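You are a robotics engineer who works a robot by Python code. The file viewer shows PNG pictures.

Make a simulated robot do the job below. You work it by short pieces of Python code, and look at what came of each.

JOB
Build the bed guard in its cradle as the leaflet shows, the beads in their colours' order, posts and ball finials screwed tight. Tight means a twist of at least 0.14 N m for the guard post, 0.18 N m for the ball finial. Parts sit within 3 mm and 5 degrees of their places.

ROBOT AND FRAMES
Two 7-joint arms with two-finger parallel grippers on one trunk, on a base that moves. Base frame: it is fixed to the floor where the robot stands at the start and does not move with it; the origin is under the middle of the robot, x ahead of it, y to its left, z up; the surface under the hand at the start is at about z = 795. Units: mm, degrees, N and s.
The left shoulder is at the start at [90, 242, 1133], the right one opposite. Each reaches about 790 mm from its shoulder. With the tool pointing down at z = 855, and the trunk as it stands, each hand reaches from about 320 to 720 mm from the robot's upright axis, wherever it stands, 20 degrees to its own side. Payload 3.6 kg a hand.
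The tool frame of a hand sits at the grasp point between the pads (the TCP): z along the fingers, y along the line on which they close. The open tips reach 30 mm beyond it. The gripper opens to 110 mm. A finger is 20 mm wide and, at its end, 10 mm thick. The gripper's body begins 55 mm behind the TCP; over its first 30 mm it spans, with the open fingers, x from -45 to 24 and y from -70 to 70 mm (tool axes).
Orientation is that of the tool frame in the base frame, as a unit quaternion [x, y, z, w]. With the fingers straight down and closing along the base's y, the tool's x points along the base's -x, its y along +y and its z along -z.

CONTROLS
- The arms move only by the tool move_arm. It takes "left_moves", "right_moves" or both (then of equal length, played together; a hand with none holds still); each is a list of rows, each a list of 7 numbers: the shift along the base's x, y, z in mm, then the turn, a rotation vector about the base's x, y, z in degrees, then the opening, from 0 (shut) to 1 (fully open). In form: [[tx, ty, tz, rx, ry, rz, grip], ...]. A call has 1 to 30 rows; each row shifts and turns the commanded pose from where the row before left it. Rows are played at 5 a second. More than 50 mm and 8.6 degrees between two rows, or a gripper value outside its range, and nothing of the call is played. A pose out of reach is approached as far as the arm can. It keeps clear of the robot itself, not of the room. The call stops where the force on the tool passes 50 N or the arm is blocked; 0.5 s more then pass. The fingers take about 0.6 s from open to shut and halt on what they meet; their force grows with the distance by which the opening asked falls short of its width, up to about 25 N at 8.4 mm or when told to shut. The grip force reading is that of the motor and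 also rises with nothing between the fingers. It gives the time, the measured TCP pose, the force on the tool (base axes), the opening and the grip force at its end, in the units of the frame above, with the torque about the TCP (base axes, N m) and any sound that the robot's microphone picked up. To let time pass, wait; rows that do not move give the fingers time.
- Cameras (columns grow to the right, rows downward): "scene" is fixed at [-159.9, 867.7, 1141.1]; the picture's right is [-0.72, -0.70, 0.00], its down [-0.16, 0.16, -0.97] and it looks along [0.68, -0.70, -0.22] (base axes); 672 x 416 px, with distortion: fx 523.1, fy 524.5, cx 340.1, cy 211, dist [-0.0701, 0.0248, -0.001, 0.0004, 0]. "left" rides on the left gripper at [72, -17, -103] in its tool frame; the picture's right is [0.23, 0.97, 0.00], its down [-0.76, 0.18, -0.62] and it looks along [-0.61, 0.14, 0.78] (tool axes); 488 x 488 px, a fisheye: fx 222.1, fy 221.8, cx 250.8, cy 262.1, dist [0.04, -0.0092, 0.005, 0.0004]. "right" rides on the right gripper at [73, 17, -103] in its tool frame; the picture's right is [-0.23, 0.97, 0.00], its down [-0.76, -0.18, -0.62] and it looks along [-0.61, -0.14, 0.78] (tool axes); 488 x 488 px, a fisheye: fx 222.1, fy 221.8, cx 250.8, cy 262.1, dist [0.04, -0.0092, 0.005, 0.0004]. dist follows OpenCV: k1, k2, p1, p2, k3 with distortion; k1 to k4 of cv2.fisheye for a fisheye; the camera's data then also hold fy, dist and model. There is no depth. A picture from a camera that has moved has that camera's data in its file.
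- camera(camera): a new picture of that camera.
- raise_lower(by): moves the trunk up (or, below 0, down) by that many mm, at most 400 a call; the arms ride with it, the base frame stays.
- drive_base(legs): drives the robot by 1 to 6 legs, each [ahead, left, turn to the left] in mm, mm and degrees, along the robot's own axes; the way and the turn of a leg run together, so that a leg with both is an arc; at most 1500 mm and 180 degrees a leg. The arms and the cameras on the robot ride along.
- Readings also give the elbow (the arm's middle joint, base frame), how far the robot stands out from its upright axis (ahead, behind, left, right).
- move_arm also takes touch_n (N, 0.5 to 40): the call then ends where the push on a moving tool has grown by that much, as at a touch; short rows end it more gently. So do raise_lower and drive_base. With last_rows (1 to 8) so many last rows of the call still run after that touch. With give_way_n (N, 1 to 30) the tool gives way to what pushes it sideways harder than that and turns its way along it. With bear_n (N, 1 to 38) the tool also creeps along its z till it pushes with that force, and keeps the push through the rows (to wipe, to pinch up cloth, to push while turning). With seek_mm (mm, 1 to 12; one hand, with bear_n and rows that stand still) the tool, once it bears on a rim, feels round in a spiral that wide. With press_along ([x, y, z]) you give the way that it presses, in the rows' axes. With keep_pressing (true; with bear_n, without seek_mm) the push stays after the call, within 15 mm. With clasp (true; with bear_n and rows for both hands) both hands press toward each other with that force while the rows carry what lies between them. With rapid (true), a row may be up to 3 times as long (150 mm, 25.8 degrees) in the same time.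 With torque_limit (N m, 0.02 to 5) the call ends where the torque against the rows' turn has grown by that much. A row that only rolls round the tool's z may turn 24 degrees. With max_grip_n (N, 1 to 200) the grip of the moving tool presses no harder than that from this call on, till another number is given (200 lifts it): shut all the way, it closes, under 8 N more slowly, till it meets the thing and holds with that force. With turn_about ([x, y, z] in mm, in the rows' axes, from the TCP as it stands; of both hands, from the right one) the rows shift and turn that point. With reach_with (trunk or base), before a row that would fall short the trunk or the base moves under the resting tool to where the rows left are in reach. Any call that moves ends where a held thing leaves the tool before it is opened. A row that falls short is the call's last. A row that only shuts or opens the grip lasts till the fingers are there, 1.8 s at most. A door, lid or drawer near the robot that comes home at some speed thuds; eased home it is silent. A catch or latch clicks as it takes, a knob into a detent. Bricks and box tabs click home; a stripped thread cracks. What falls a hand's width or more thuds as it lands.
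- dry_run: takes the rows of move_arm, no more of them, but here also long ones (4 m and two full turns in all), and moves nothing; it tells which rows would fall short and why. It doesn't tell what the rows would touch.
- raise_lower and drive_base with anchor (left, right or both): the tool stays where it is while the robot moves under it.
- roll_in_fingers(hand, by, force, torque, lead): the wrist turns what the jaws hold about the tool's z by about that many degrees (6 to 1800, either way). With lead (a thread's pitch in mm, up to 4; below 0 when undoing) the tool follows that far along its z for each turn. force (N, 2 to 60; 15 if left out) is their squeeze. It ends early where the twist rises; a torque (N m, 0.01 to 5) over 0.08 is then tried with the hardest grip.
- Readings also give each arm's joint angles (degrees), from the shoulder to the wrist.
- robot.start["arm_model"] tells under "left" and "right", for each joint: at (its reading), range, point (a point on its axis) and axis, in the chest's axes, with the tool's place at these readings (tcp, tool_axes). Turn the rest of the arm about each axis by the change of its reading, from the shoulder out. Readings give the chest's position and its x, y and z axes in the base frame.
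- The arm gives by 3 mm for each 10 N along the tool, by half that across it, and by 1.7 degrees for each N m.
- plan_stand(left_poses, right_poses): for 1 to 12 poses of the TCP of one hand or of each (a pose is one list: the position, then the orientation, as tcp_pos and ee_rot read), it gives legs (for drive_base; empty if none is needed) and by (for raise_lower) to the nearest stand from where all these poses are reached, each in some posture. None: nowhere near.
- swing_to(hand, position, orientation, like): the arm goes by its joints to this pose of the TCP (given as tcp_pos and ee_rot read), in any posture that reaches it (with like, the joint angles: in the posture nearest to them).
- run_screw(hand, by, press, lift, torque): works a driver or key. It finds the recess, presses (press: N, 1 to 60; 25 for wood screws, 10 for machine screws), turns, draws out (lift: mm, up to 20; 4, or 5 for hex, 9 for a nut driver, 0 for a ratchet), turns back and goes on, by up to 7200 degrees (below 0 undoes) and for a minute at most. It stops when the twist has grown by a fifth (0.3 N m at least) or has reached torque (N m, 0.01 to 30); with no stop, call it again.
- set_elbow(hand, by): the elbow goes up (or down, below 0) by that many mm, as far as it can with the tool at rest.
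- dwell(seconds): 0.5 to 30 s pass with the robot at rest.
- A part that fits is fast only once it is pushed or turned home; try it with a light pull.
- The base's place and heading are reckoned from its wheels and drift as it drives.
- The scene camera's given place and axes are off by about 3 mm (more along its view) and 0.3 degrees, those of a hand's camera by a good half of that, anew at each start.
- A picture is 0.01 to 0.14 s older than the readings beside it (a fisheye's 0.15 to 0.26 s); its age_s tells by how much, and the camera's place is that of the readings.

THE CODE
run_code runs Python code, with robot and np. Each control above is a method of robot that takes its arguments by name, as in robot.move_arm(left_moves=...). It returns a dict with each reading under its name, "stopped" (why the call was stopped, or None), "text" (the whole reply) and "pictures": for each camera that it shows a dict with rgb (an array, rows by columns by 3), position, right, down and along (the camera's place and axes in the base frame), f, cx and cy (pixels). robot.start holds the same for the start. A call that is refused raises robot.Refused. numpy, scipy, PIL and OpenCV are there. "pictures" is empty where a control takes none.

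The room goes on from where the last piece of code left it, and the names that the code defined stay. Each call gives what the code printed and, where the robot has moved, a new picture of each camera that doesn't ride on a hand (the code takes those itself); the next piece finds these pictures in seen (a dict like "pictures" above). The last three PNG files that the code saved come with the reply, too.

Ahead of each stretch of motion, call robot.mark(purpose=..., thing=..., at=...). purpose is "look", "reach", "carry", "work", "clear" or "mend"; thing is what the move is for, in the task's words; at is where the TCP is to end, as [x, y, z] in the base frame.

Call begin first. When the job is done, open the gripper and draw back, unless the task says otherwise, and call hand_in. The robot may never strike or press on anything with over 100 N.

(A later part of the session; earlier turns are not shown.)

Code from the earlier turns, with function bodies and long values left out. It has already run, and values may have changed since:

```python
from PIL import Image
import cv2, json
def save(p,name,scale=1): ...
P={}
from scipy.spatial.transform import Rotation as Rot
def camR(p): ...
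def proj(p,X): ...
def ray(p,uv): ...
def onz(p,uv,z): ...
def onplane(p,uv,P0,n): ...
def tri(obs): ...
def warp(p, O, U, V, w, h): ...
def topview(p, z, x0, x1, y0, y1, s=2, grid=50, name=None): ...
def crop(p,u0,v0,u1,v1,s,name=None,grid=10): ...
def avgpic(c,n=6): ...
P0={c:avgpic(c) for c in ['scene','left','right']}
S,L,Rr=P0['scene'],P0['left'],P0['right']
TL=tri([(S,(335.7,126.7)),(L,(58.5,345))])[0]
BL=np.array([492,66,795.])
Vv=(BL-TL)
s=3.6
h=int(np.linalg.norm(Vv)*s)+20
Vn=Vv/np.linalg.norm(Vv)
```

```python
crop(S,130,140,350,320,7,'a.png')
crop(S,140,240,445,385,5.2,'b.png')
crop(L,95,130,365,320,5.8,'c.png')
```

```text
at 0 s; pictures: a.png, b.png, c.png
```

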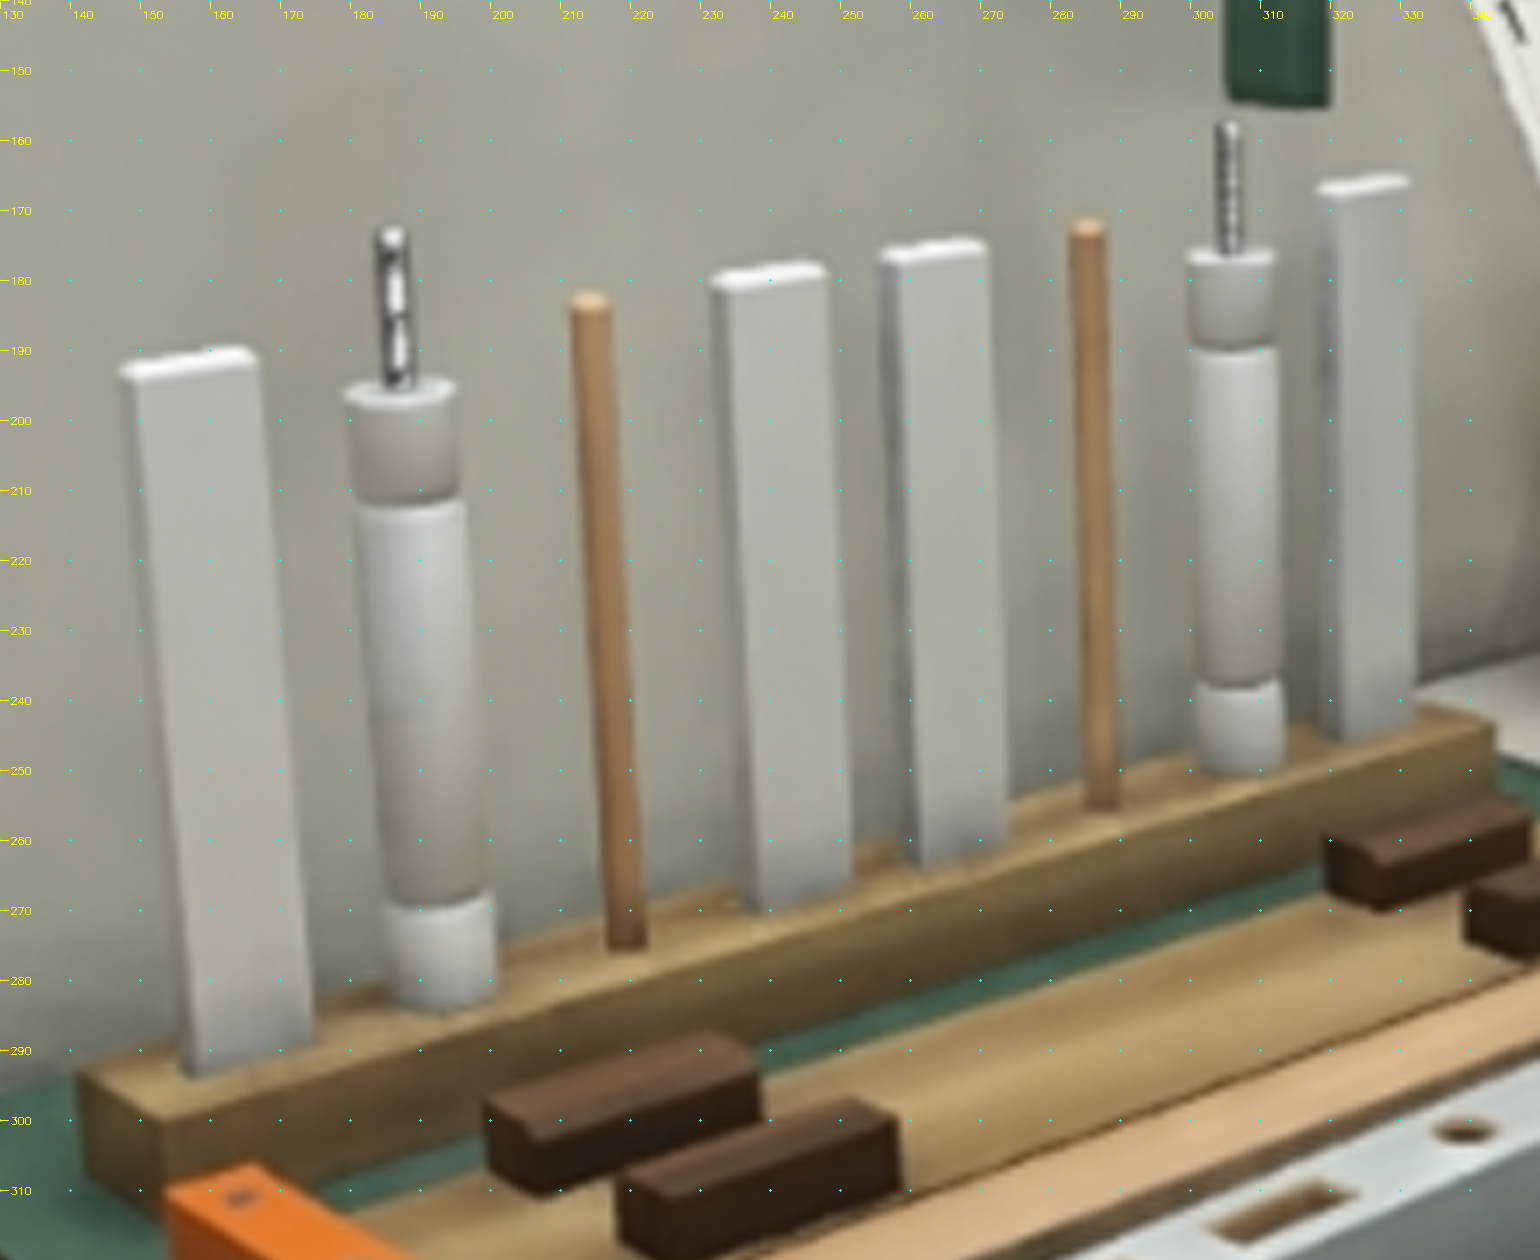

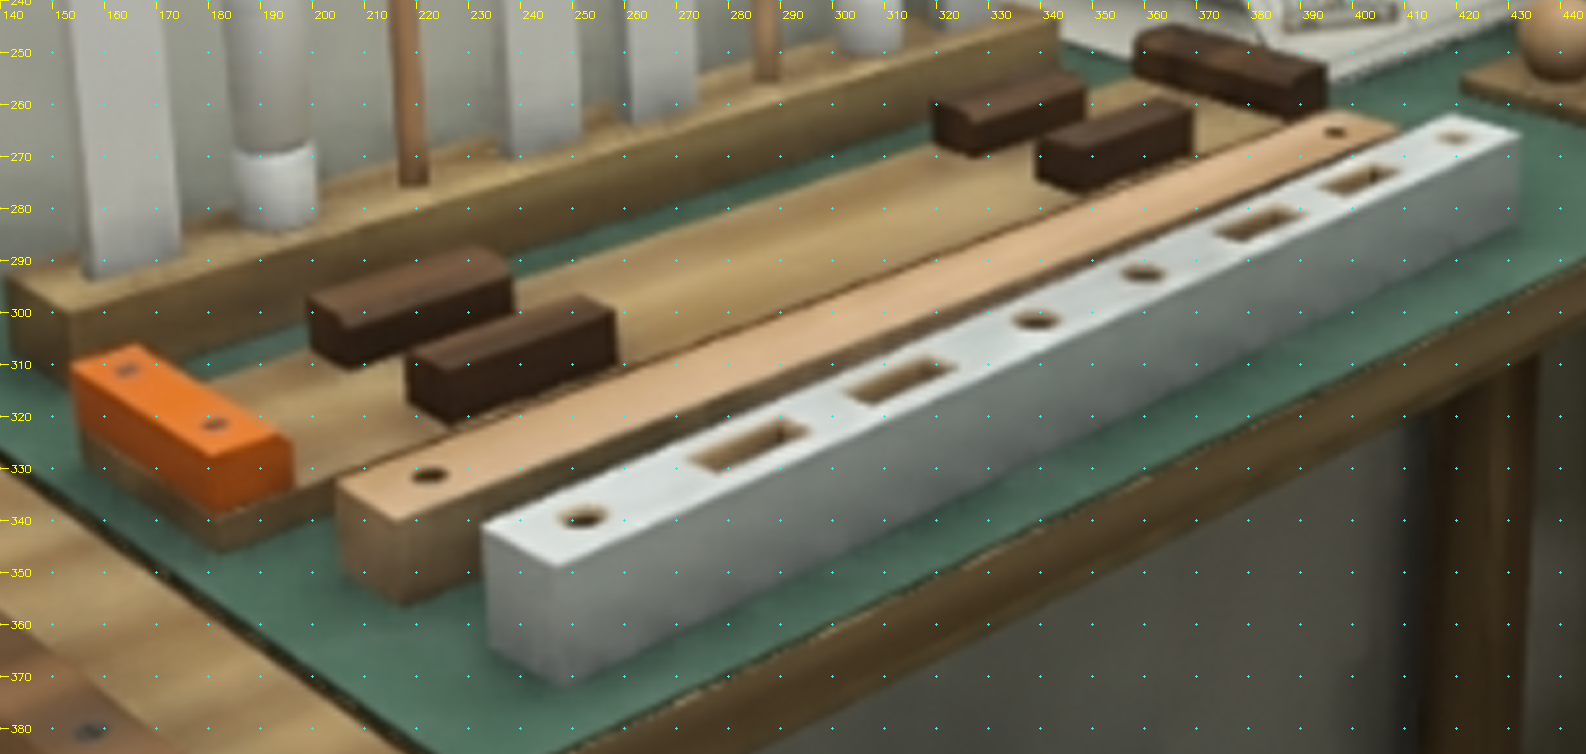

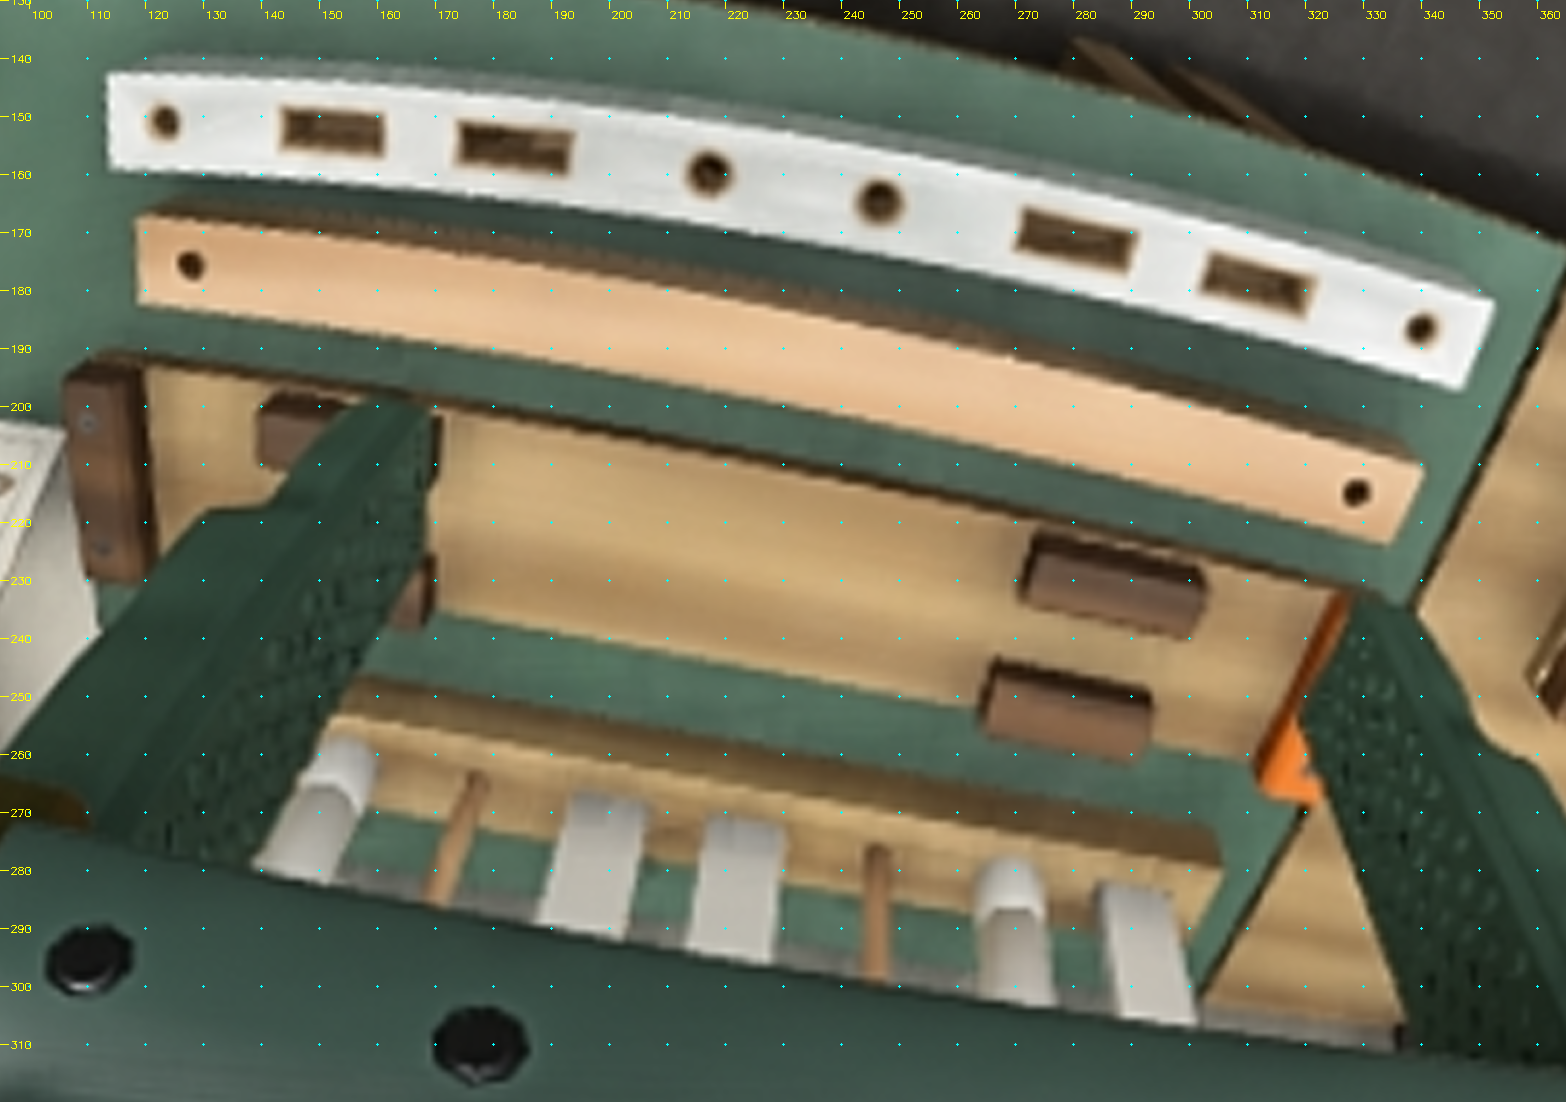

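```python
crop(Rr,295,90,488,290,7,'a.png')
crop(Rr,85,95,280,225,8,'b.png')
crop(S,415,205,555,280,10,'c.png')
def px(u0,v0,s): return lambda a,b:(u0+a/s,v0+b/s)
sb=px(140,240,5.2); lc=px(95,130,5.8)
for n,a,b in [('postL',sb(583,517),lc(1421,328)),('dowL',sb(1036,320),lc(879,202)),('dowR',sb(1142,273),lc(709,173)),('postR',sb(1455,137),lc(165,122)),
  ('topL',sb(429,475),lc(1356,492)),('topR',sb(1335,132),lc(191,265)),('c1',sb(555,566),lc(1495,301)),('c2',sb(482,526),lc(1463,390)),('c3',sb(1521,133),lc(106,73)),('c4',sb(1455,114),lc(110,168))]:
    print(n,tri([(S,a),(L,b)]))
```

```text
postL (array([351.77407548, 506.18768467, 830.30660422]), [array([-0.2, -0.1]), array([-0.1, -0.1])])
dowL (array([357.47699406, 340.83065259, 831.77563663]), [array([-0.6, -0.1]), array([-0.3, -0.6])])
dowR (array([358.82898478, 293.46995495, 832.32403164]), [array([-0.6, -0.1]), array([-0.3, -0.5])])
postR (array([363.43120928, 129.04956131, 833.59010758]), [array([-1.3,  0.1]), array([-0.8, -1. ])])
topL (array([412.16578605, 511.84365143, 822.86308994]), [array([-0.2, -0.1]), array([-0.1, -0.1])])
topR (array([411.01638462, 134.25261737, 825.64832098]), [array([-0.9, -0. ]), array([-0.5, -0.7])])
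c1 (array([336.18157878, 525.94602713, 830.04136788]), [array([-0.2, -0.1]), array([-0. , -0.1])])
c2 (array([365.6428784 , 527.28669254, 830.78158615]), [array([-0.6, -0.3]), array([-0.2, -0.5])])
c3 (array([350.07481615, 108.11342423, 832.94595188]), [array([-1.1,  0.2]), array([-0.7, -0.9])])
c4 (array([378.5412271 , 109.25131253, 833.62504733]), [array([-1.6,  0.1]), array([-1. , -1.3])])
at 0 s; pictures: a.png, b.png, c.png
```

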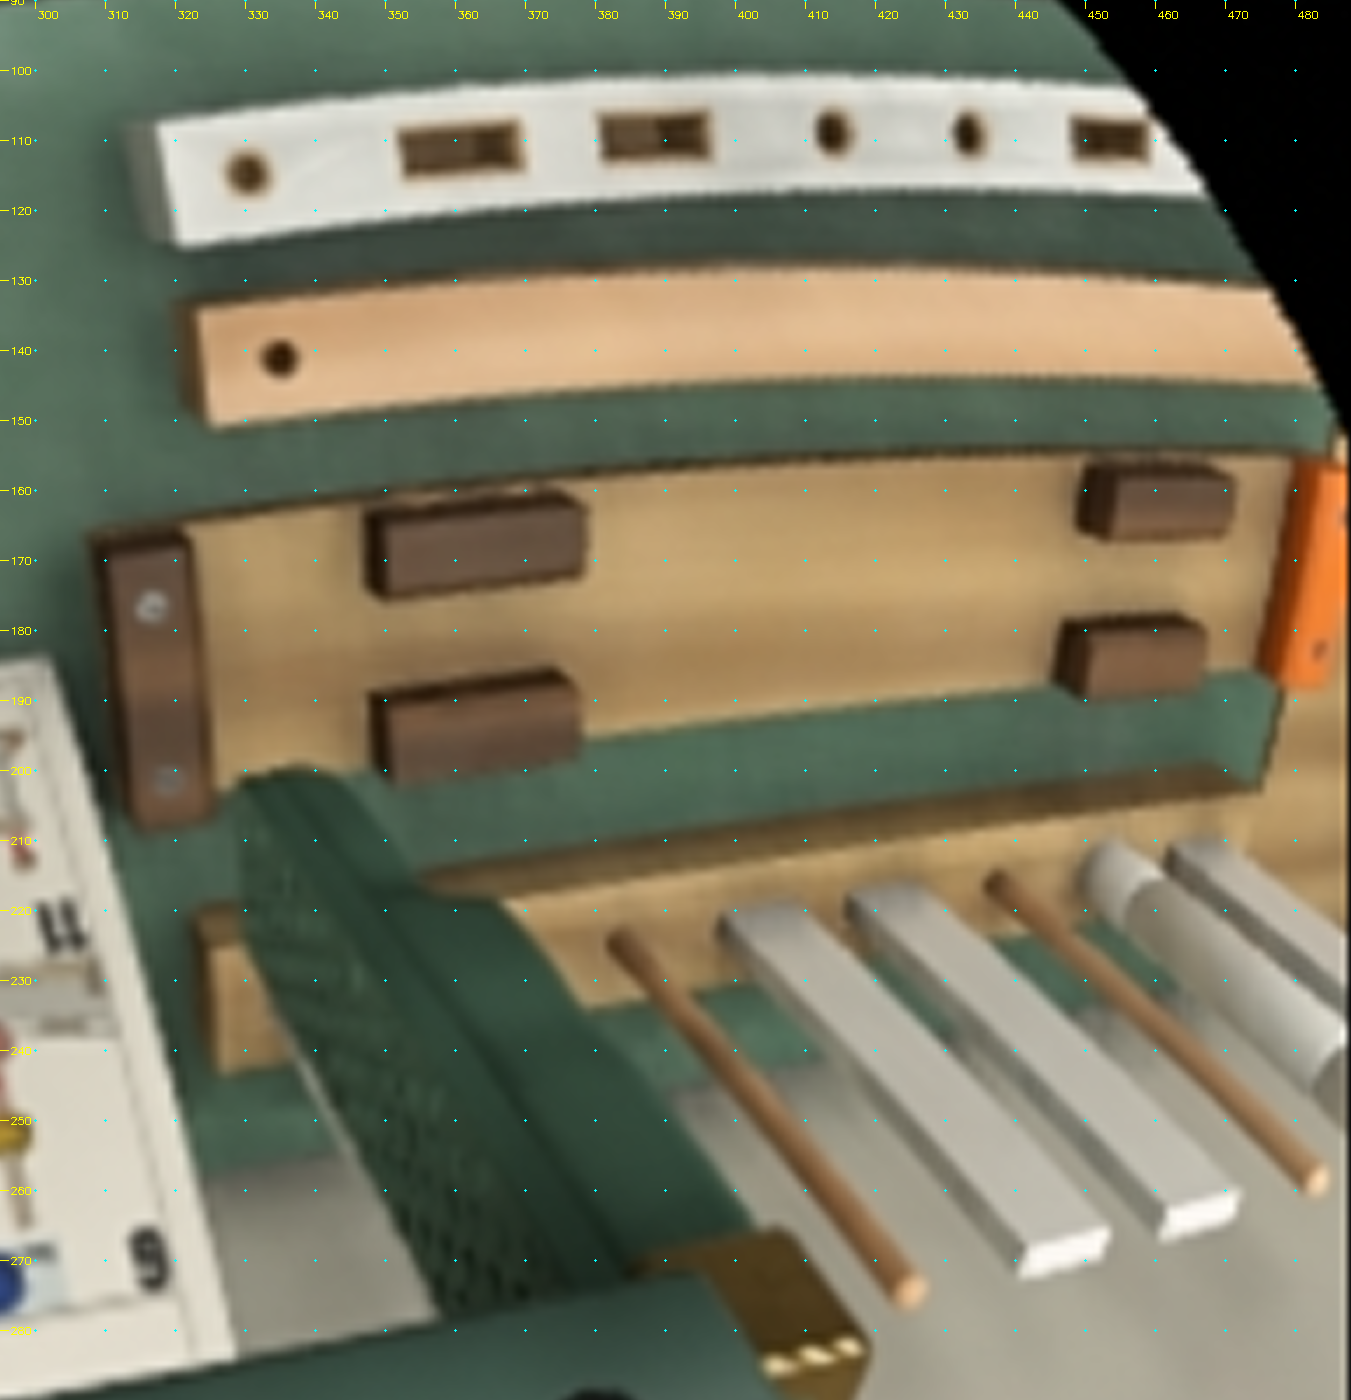

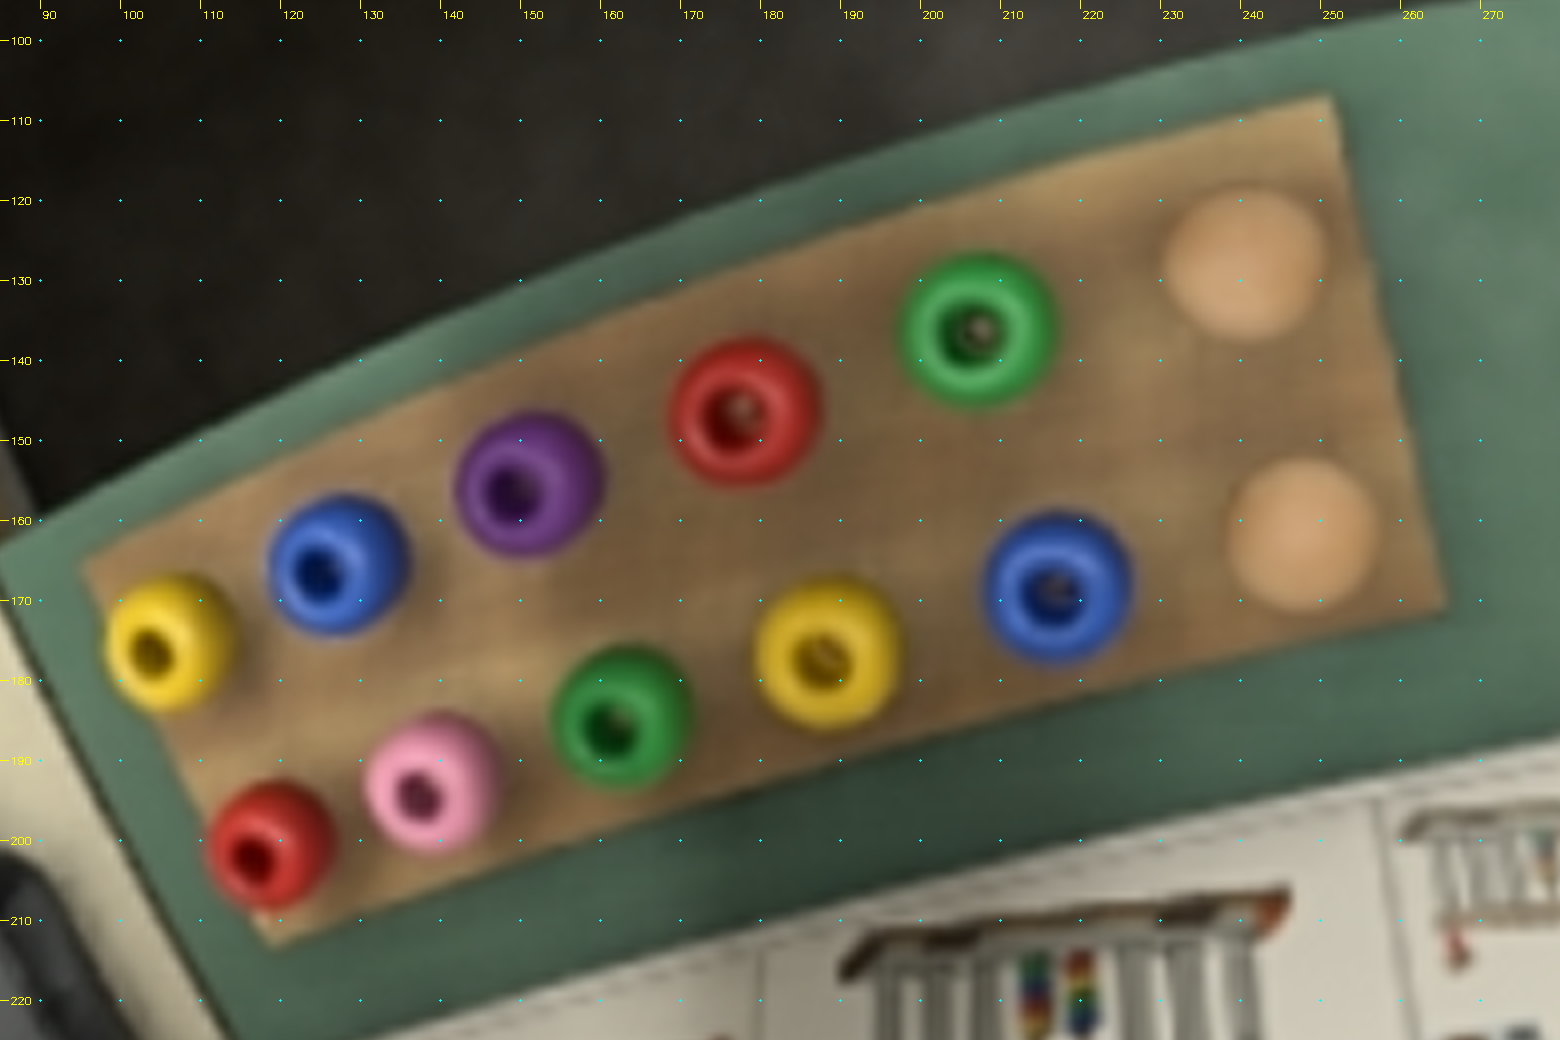

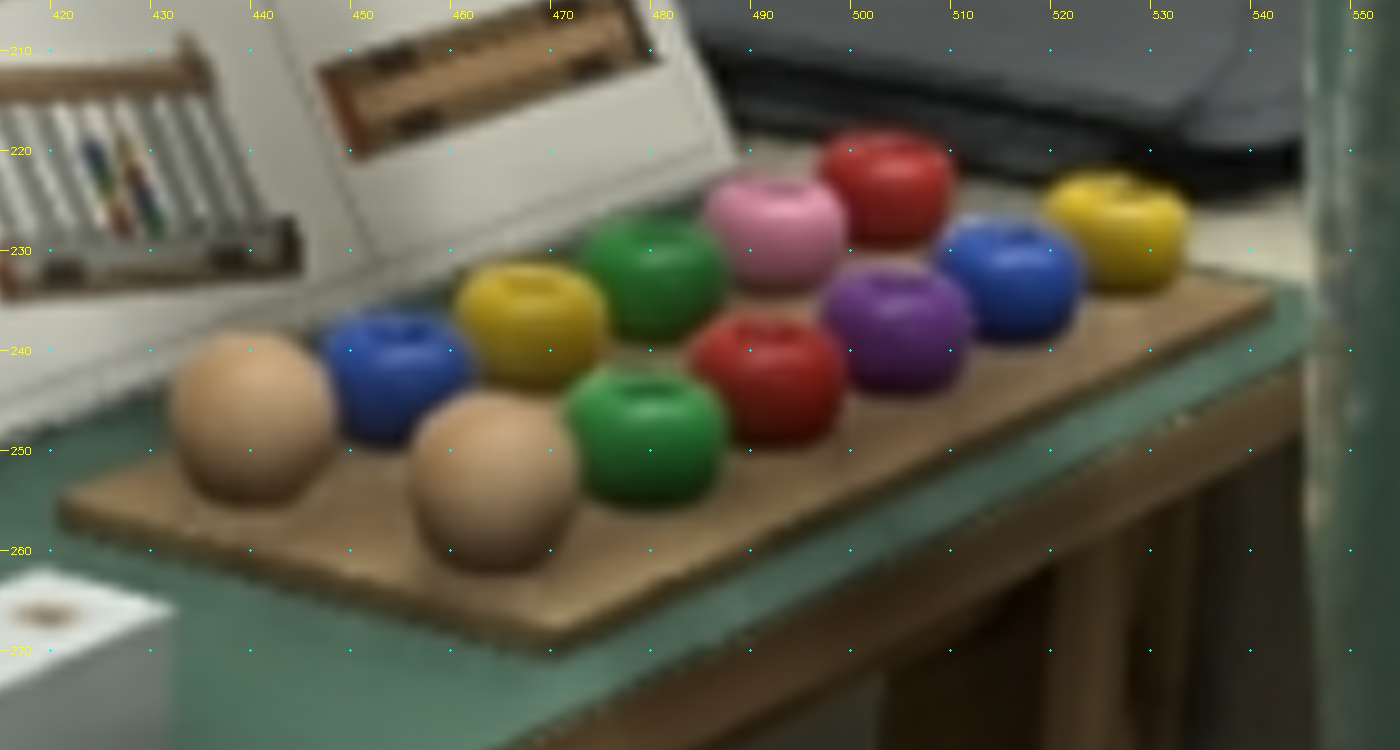

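```python
from scipy.optimize import least_squares
PICS={}; OBS=[]
def addpic(name,cam,p):
    q=dict(p); q['cam']=cam; PICS[name]=q; return q
addpic('S0','scene',S); addpic('L0','left',L); addpic('R0','right',Rr)
CORR={c:np.zeros(6) for c in ['scene','left','right']}
def corrected(p,c=None,extra=None):
    c=CORR[p['cam']] if c is None else c
    if extra is not None: c=c+extra
    R=camR(p); q=dict(p)
    q['position']=p['position']+R.T@c[:3]
    R2=Rot.from_rotvec(np.radians(c[3:])).as_matrix()@R
    q['right'],q['down'],q['along']=R2
    return q
def C(n): return corrected(PICS[n])
def ob(pt,**kw):
    for k,uv in kw.items():
        OBS[:]=[o for o in OBS if not(o[0]==pt and o[1]==k)]
        OBS.append((pt,k,np.array(uv,float)))
PTS={}
def BA(cons=None,verbose=True,sig=0.35):
    names=sorted({o[0] for o in OBS if sum(1 for q in OBS if q[0]==o[0])>=2})
    obs=[o for o in OBS if o[0] in names]
    pics=sorted({o[1] for o in obs}); cams=['scene','left','right']
    X0=[tri([(C(o[1]),o[2]) for o in obs if o[0]==n])[0] for n in names]
    x0=np.concatenate([np.concatenate([CORR[c] for c in cams]),np.zeros(6*len(pics)),np.ravel(X0)])
    pri={'scene':np.array([3,3,5,.3,.3,.3]),'left':np.array([1.7,1.7,2.5,.18,.18,.18]),'right':np.array([1.7,1.7,2.5,.18,.18,.18])}
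    idx={k:[(names.index(o[0]),o[2]) for o in obs if o[1]==k] for k in pics}
    def unpack(x):
        return {c:x[6*i:6*i+6] for i,c in enumerate(cams)}, x[18:18+6*len(pics)].reshape(-1,6), x[18+6*len(pics):].reshape(-1,3)
    def res(x):
        cc,ex,X=unpack(x); r=[]
        for i,k in enumerate(pics):
            p=PICS[k]; q=corrected(p,cc[p['cam']],ex[i])
            ii=[a for a,_ in idx[k]]; uv=np.array([b for _,b in idx[k]])
            r.append(((proj(q,X[ii])-uv)/sig).ravel())
        for c in cams: r.append(cc[c]/pri[c])
        for i,k in enumerate(pics):
            r.append(ex[i]/(np.array([.4,.4,.4,.07,.07,.07]) if PICS[k]['cam']!='scene' else np.array([.01]*3+[.001]*3)))
        if cons: r.append(np.array(cons(dict(zip(names,X)))))
        return np.concatenate(r)
    s=least_squares(res,x0,loss='soft_l1',f_scale=2)
    cc,ex,X=unpack(s.x)
    for c in cams: CORR[c]=cc[c].copy()
    for i,k in enumerate(pics): PICS[k]['extra']=ex[i].copy()
    PTS.update(dict(zip(names,X)))
    if verbose:
        for c in cams: print(c,np.round(cc[c],2))
        for n in names:
            e={o[1]:np.round(proj(corrected(PICS[o[1]],None,PICS[o[1]]['extra']),PTS[n])-o[2],1).tolist() for o in obs if o[0]==n}
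            print(n,np.round(PTS[n],1),e)
ra=px(295,90,7); rb=px(85,95,8); sc=px(415,205,10); sa=px(130,140,7)
ob('w_postL',S0=sb(583,517),L0=lc(1421,328))
ob('w_dowL',S0=sb(1036,320),L0=lc(879,202),R0=ra(970,135))
ob('w_dowR',S0=sb(1142,273),L0=lc(709,173),R0=ra(834,133))
ob('w_postR',S0=sb(1455,137),L0=lc(165,122),R0=ra(248,174))
ob('w_s1',S0=sb(749,446),L0=lc(1259,284))
ob('w_s2',S0=sb(900,381),L0=lc(1076,240),R0=ra(1110,139))
ob('w_s3',S0=sb(1259,223),L0=lc(515,148),R0=ra(655,136))
ob('w_s4',S0=sb(1359,179),L0=lc(333,132),R0=ra(461,149))
ob('w_c1',S0=sb(555,566),L0=lc(1495,301)); ob('w_c2',S0=sb(482,526),L0=lc(1463,390))
ob('w_c3',S0=sb(1521,133),L0=lc(106,73),R0=ra(157,123)); ob('w_c4',S0=sb(1455,114),L0=lc(110,168),R0=ra(177,247))
ob('t_L',S0=sb(429,475),L0=lc(1356,492)); ob('t_R',S0=sb(1335,132),L0=lc(191,265),R0=ra(280,358))
ob('t_c1',S0=sb(397,519),L0=lc(1424,465)); ob('t_c2',S0=sb(337,484),L0=lc(1389,545))
ob('t_c3',L0=lc(136,217),R0=ra(197,311)); ob('t_c4',L0=lc(138,303),R0=ra(211,428))
ob('scr1',L0=lc(87,421),R0=ra(151,607)); ob('scr2',L0=lc(101,547),R0=ra(167,780))
ob('oscr2',S0=sb(127,371),R0=ra(1320,651))
ob('dowA_top',S0=sa(590,300),R0=ra(1316,1181)); ob('dowB_top',S0=sa(1088,227),R0=ra(910,1291))
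ob('sl2_top',S0=sa(770,275),R0=ra(1200,1214)); ob('sl3_top',S0=sa(933,251),R0=ra(1065,1252))
ob('fin1',S0=sc(494,481),R0=rb(1245,263)); ob('fin2',S0=sc(254,417),R0=rb(1302,534))
for n,a,b in [('g1',(645,438),(979,331)),('r1',(767,380),(745,412)),('pu',(897,330),(530,484)),('b1',(1009,281),(339,565)),('y1',(1114,234),(170,642)),
              ('b2',(396,379),(1057,587)),('y2',(531,326),(829,653)),('g2',(654,277),(622,717)),('pi',(775,232),(434,783)),('r2',(886,188),(271,844))]:
    ob('bead_'+n,S0=sc(*a),R0=rb(*b))
def cons0(P):
    w=[P[k][2] for k in P if k.startswith('w_')]; t=[P[k][2] for k in P if k.startswith('t_')]; b=[P[k][2] for k in P if k.startswith('bead_')]
    return list((w-np.mean(w))/.2)+list((t-np.mean(t))/.2)+list((b-np.mean(b))/.3)
BA(cons0)
```

```text
scene [-0.34  0.33  2.07  0.32  0.19 -0.15]
left [ 0.44 -0.54  1.19 -0.04 -0.02 -0.08]
right [-0.34  0.61 -1.56  0.02  0.03  0.06]
bead_b1 [ 362.8 -243.8  814.1] {'S0': [-0.1, -0.1], 'R0': [-0.0, -0.1]}
bead_b2 [423.1 -78.5 814.1] {'S0': [0.1, -0.0], 'R0': [0.1, 0.0]}
bead_g1 [362.8 -78.4 814. ] {'S0': [-0.1, -0.2], 'R0': [-0.0, -0.1]}
bead_g2 [ 423.2 -188.7  814.1] {'S0': [0.2, 0.1], 'R0': [0.1, 0.1]}
bead_pi [ 423.  -244.4  814.1] {'S0': [0.0, 0.1], 'R0': [-0.0, 0.0]}
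bead_pu [ 362.5 -188.3  814.1] {'S0': [-0.1, -0.1], 'R0': [-0.1, -0.1]}
bead_r1 [ 364.4 -133.5  814.1] {'S0': [0.1, -0.1], 'R0': [0.1, 0.0]}
bead_r2 [ 422.5 -298.9  814.2] {'S0': [-0.1, 0.3], 'R0': [-0.1, 0.0]}
bead_y1 [ 362.9 -299.5  814.1] {'S0': [0.1, 0.0], 'R0': [0.1, 0.1]}
bead_y2 [ 423.4 -134.1  814.1] {'S0': [-0.0, 0.0], 'R0': [-0.0, 0.0]}
dowA_top [603.1 395.3 984.8] {'S0': [0.1, 0.2], 'R0': [0.2, 0.2]}
dowB_top [602.5 239.6 984.7] {'S0': [0.0, 0.0], 'R0': [0.0, 0.0]}
fin1 [363.5 -20.4 817.7] {'S0': [0.1, 0.0], 'R0': [0.0, 0.0]}
fin2 [423.4 -22.9 818. ] {'S0': [-0.2, -0.0], 'R0': [-0.1, -0.2]}
oscr2 [522.6 543.4 823.3] {'S0': [-0.1, -0.1], 'R0': [-0.2, -0.2]}
scr1 [472.7  91.9 823.1] {'L0': [0.0, 0.1], 'R0': [-0.0, -0.1]}
scr2 [522.5  91.9 823.2] {'L0': [-0.0, -0.0], 'R0': [0.0, 0.0]}
sl2_top [602.4 343.4 984.7] {'S0': [-0.0, -0.0], 'R0': [-0.0, -0.0]}
sl3_top [602.9 291.8 984.5] {'S0': [-0.0, -0.0], 'R0': [-0.0, -0.0]}
t_L [413.7 514.2 818.8] {'S0': [0.0, 0.1], 'L0': [-0.0, 0.1]}
t_R [413.8 133.6 818.7] {'S0': [0.2, -0.1], 'L0': [0.2, 0.0], 'R0': [0.0, 0.1]}
t_c1 [398.2 533.7 818.8] {'S0': [0.2, 0.1], 'L0': [0.1, 0.3]}
t_c2 [427.9 533.6 818.7] {'S0': [-0.2, -0.4], 'L0': [-0.0, -0.4]}
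t_c3 [399.4 113.5 818.8] {'L0': [0.1, -0.1], 'R0': [-0.0, 0.1]}
t_c4 [429.1 113.4 818.8] {'L0': [0.2, 0.1], 'R0': [-0.2, -0.1]}
w_c1 [337.  528.4 826.8] {'S0': [0.1, 0.0], 'L0': [0.1, 0.2]}
w_c2 [366.7 529.6 826.8] {'S0': [-0.2, 0.1], 'L0': [-0.3, -0.3]}
w_c3 [352.1 107.9 826.8] {'S0': [0.1, -0.1], 'L0': [0.2, -0.0], 'R0': [-0.0, 0.1]}
w_c4 [381.6 108.3 826.8] {'S0': [-0.6, -0.0], 'L0': [-0.2, -0.2], 'R0': [-0.1, -0.2]}
w_dowL [359.  342.5 826.8] {'S0': [0.0, -0.0], 'L0': [0.1, 0.0], 'R0': [-0.1, -0.0]}
w_dowR [360.6 294.7 826.8] {'S0': [0.2, 0.1], 'L0': [0.1, 0.2], 'R0': [-0.0, 0.0]}
w_postL [352.7 508.6 826.8] {'S0': [0.1, 0.0], 'L0': [0.1, 0.2]}
w_postR [366.1 128.2 826.8] {'S0': [-0.1, 0.0], 'L0': [-0.1, 0.0], 'R0': [0.0, -0.1]}
w_s1 [354.5 454.3 826.8] {'S0': [-0.1, 0.0], 'L0': [-0.1, -0.1]}
w_s2 [356.5 398.7 826.7] {'S0': [-0.0, -0.1], 'L0': [-0.0, -0.0], 'R0': [0.1, -0.0]}
w_s3 [362.2 238.5 826.8] {'S0': [-0.1, 0.1], 'L0': [-0.2, -0.1], 'R0': [0.1, 0.0]}
w_s4 [364.3 183.7 826.7] {'S0': [0.2, -0.1], 'L0': [-0.1, -0.0], 'R0': [0.2, 0.1]}
at 0 s; pictures: none, as the robot has not moved
```

```python
def CC(n): return corrected(PICS[n],None,PICS[n].get('extra'))
a=topview(CC('L0'),805,440,560,60,580,3,grid=20); b=topview(CC('R0'),805,440,560,60,580,3,grid=20); c=topview(CC('S0'),805,440,560,60,580,3,grid=20)
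Image.fromarray(np.vstack([a,b,c])).save('a.png')
def frontview(p,x,y0,y1,z0,z1,s=3,grid=20,name=None):
    w=int((y1-y0)*s); h=int((z1-z0)*s)
    im=warp(p,[x,y1,z1],[0,-1/s,0],[0,0,-1/s],w,h).copy(); ov=im.copy()
    if grid:
        for z in np.arange(np.ceil(z0/grid)*grid,z1,grid): j=int(round((z1-z)*s)); cv2.line(ov,(0,j),(w,j),(0,255,255),1)
        for y in np.arange(np.ceil(y0/grid)*grid,y1,grid): i=int(round((y1-y)*s)); cv2.line(ov,(i,0),(i,h),(0,255,255),1)
        im=cv2.addWeighted(ov,0.3,im,0.7,0)
        for z in np.arange(np.ceil(z0/grid)*grid,z1,grid): j=int(round((z1-z)*s)); cv2.putText(im,str(int(z)),(2,j-2),0,0.4,(255,255,0),1)
        for y in np.arange(np.ceil(y0/grid)*grid,y1,grid): i=int(round((y1-y)*s)); cv2.putText(im,str(int(y)),(i+2,12),0,0.4,(255,255,0),1)
    if name: Image.fromarray(im).save(name)
    return im
frontview(CC('S0'),602.7,100,540,790,1030,3.6,name='b.png')
frontview(CC('R0'),602.7,100,540,790,1030,3.6,name='c.png')
```

```text
at 0 s; pictures: a.png, b.png, c.png
```

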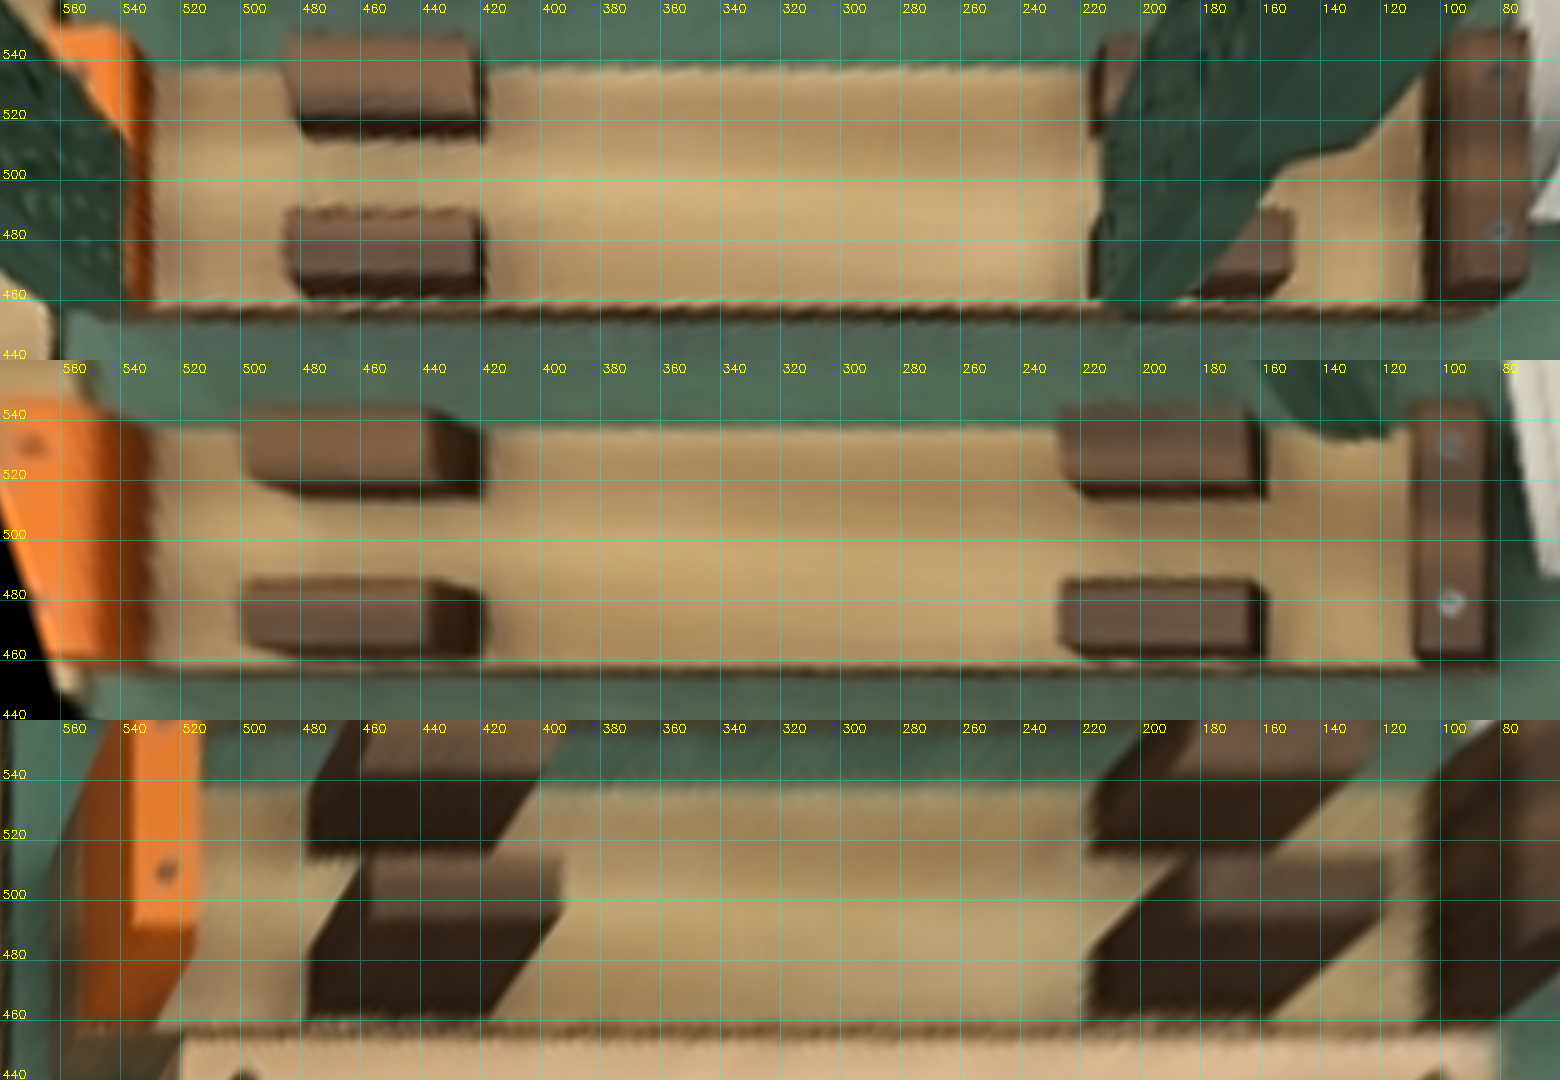

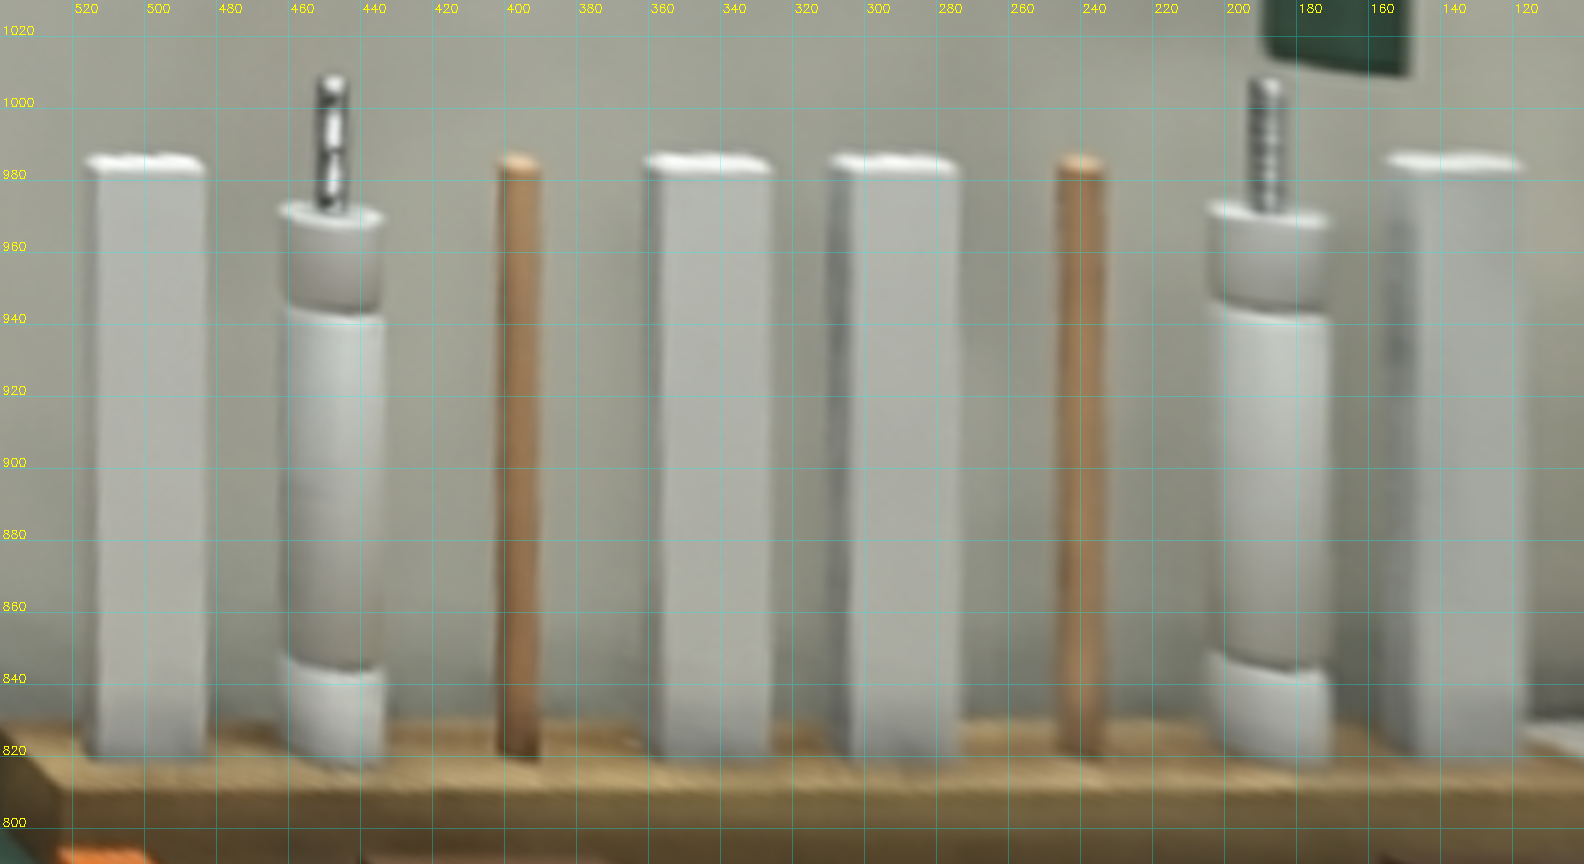

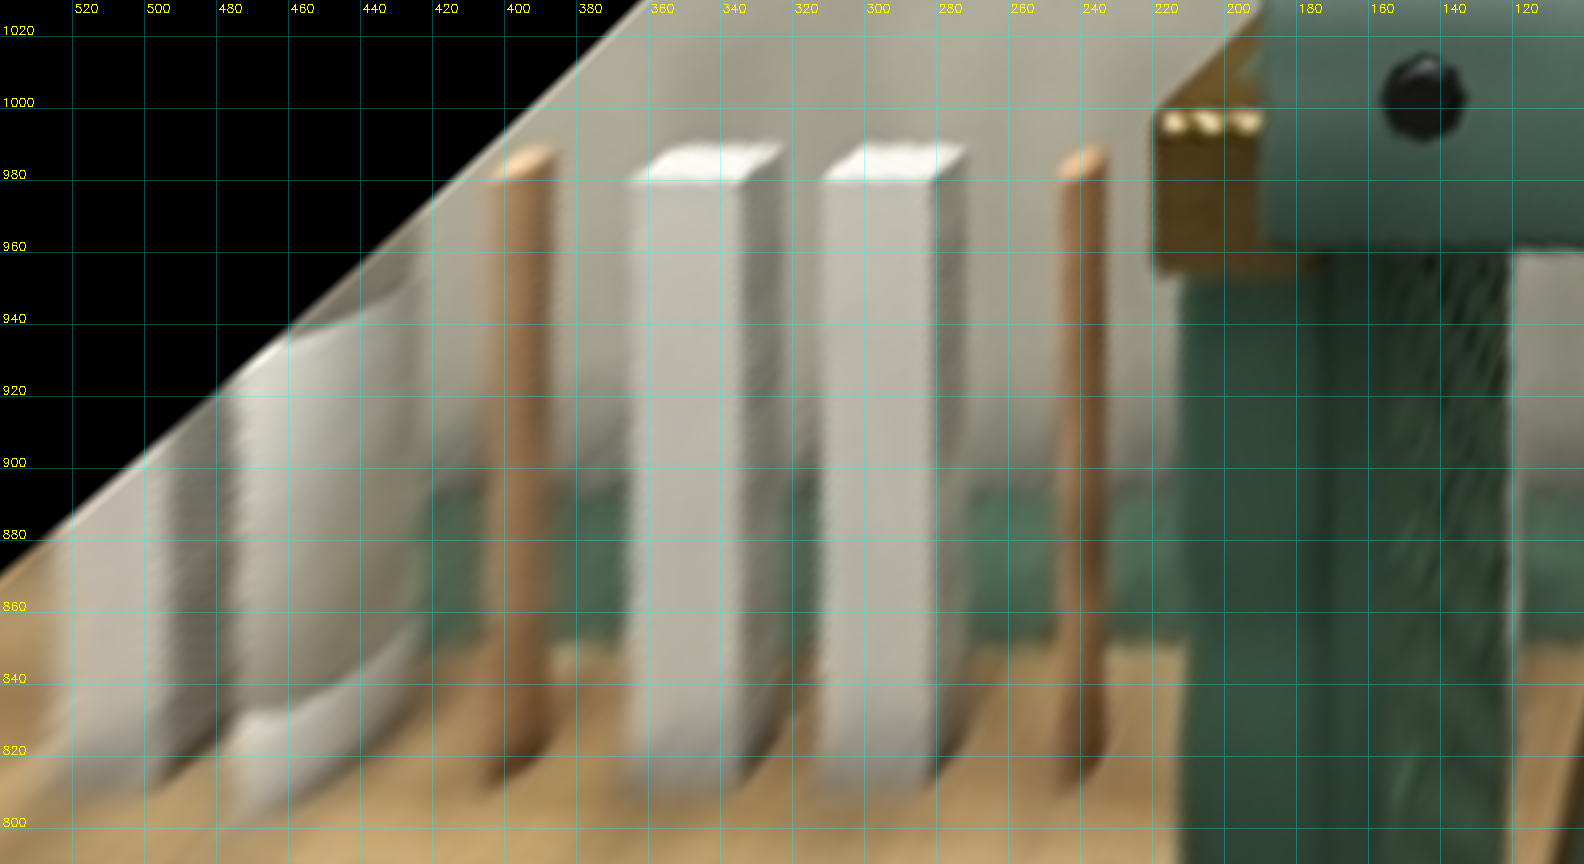

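```python
def Rdown(yaw):  # yaw about +Z from the start orientation
    return Rot.from_euler('z',yaw,degrees=True)*Rot.from_quat([0,1,0,0])
def pose(p,yaw): return list(map(float,p))+list(map(float,Rdown(yaw).as_quat()))
lp=[pose(p,-90) for p in [(359.5,318.5,830),(497.7,317.6,840),(602.7,499,965),(602.7,499,1050),(602.7,136,1050),(497.7,507.6,1060),(497.7,127.6,1060),(413.7,323.7,828)]]
def ps(**k):
    try: print(robot.plan_stand(**k)['text'])
    except Exception as e: print('ERR',e)
ps(left_poses=lp)
ps(left_poses=lp+[pose((423,-299,834),0),pose((363,-299,834),0)])
rp=[pose(p,0) for p in [(423,-299,834),(363,-299,834),(363,-78,834),(497.7,341.6,1050),(497.7,341.6,950)]]
ps(right_poses=rp)
ps(left_poses=lp[2:7],right_poses=rp)
ps(left_poses=[pose((423,-299,834),0),pose((363,-299,834),0)])
ps(left_poses=[pose((363,-20,834),-90),pose((423,-23,834),-90)])
a=frontview(CC('S0'),344.4,250,440,1040,1240,4,grid=10)
Image.fromarray(a).save('a.png')
```

```text
legs: [[150.0, 0.0, 0.0]]
by: 100.0
legs: [[75.0, -75.0, 0.0], [0.0, 0.0, -15.0]]
by: 0.0
legs: [[75.0, 300.0, 0.0]]
by: 0.0
legs: [[150.0, 225.0, 0.0]]
by: 200.0
legs: [[75.0, -150.0, 0.0]]
by: 0.0
legs: []
by: 0.0
at 0 s; pictures: scene, a.png
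```

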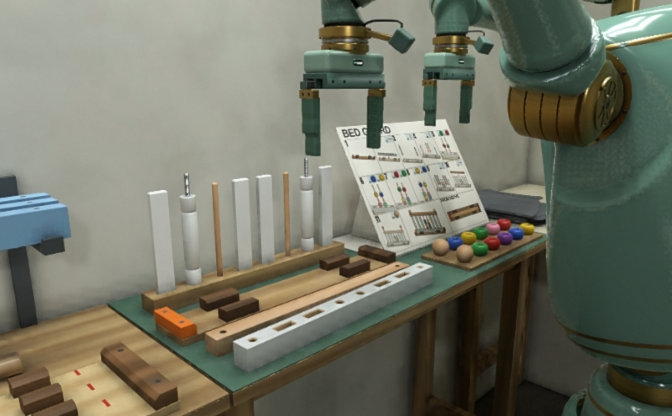

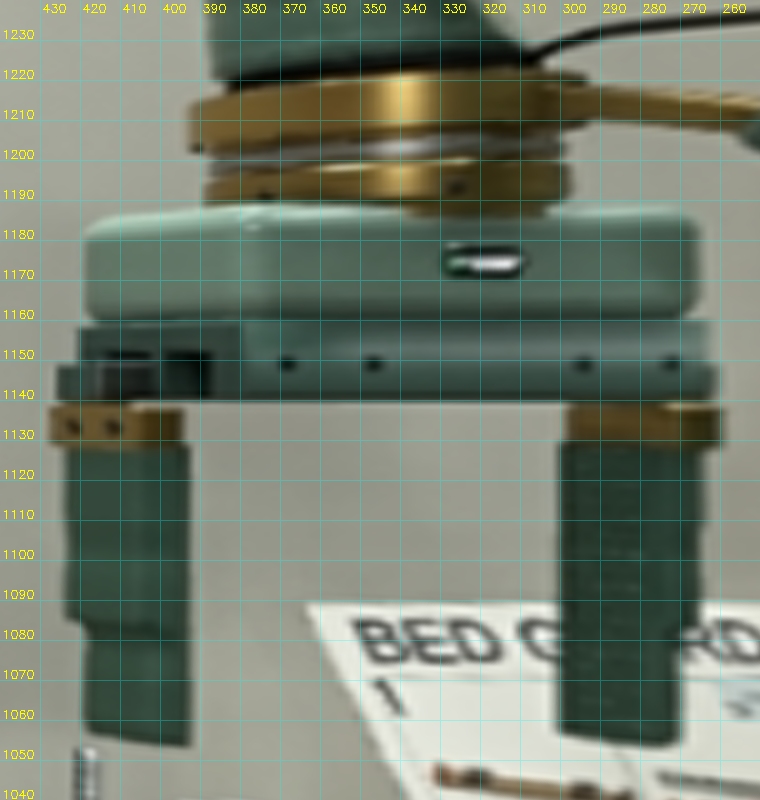

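```python
ST=dict(robot.start)
CMD={'left':[np.array(ST['left_tcp_pos'],float),Rot.from_quat(ST['left_ee_rot'])],'right':[np.array(ST['right_tcp_pos'],float),Rot.from_quat(ST['right_ee_rot'])]}
def dry(hand,pts):
    p,R=CMD[hand]; rows=[]
    for q,yaw in pts:
        R2=Rdown(yaw) if np.isscalar(yaw) else yaw
        rows.append(list(np.array(q)-p)+list(np.degrees((R2*R.inv()).as_rotvec()))+[0.4]); p=np.array(q,float); R=R2
    try: print(pts[-1][0],robot.dry_run(**{hand+'_moves':[list(map(float,r)) for r in rows]})['text'])
    except Exception as e: print('ERR',e)
for p in [(359.5,318.5,830),(497.7,317.6,840),(602.7,499,965),(602.7,499,1050),(602.7,447,1050),(602.7,136,1050),(497.7,507.6,1060),(497.7,127.6,1060),(423,-23,834)]:
    dry('left',[((400,330,1086),-90),(p,-90)])
```

```text
(359.5, 318.5, 830) every row is in reach
(497.7, 317.6, 840) every row is in reach
(602.7, 499, 965) every row is in reach
(602.7, 499, 1050) every row is in reach
(602.7, 447, 1050) every row is in reach
(602.7, 136, 1050) left hand would fall short: row 2 (row 2: joint 2 at its end (1 is at the shoulder); short by 64.0 mm and 0.0 degrees; another posture of the arm reaches the last pose; with reach_with the robot looks for a place from which the rows are in reach)
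(497.7, 507.6, 1060) every row is in reach
(497.7, 127.6, 1060) left hand would fall short: row 2 (row 2: joint 2 at its end (1 is at the shoulder); short by 9.0 mm and 0.0 degrees; another posture of the arm reaches the last pose; with reach_with the robot looks for a place from which the rows are in reach)
(423, -23, 834) left hand would fall short: row 2 (row 2: joint 1, 2 at its end (1 is at the shoulder); short by 161.0 mm and 0.0 degrees; another posture of the arm reaches the last pose; with reach_with the robot looks for a place from which the rows are in reach)
at 0 s; pictures: scene
```

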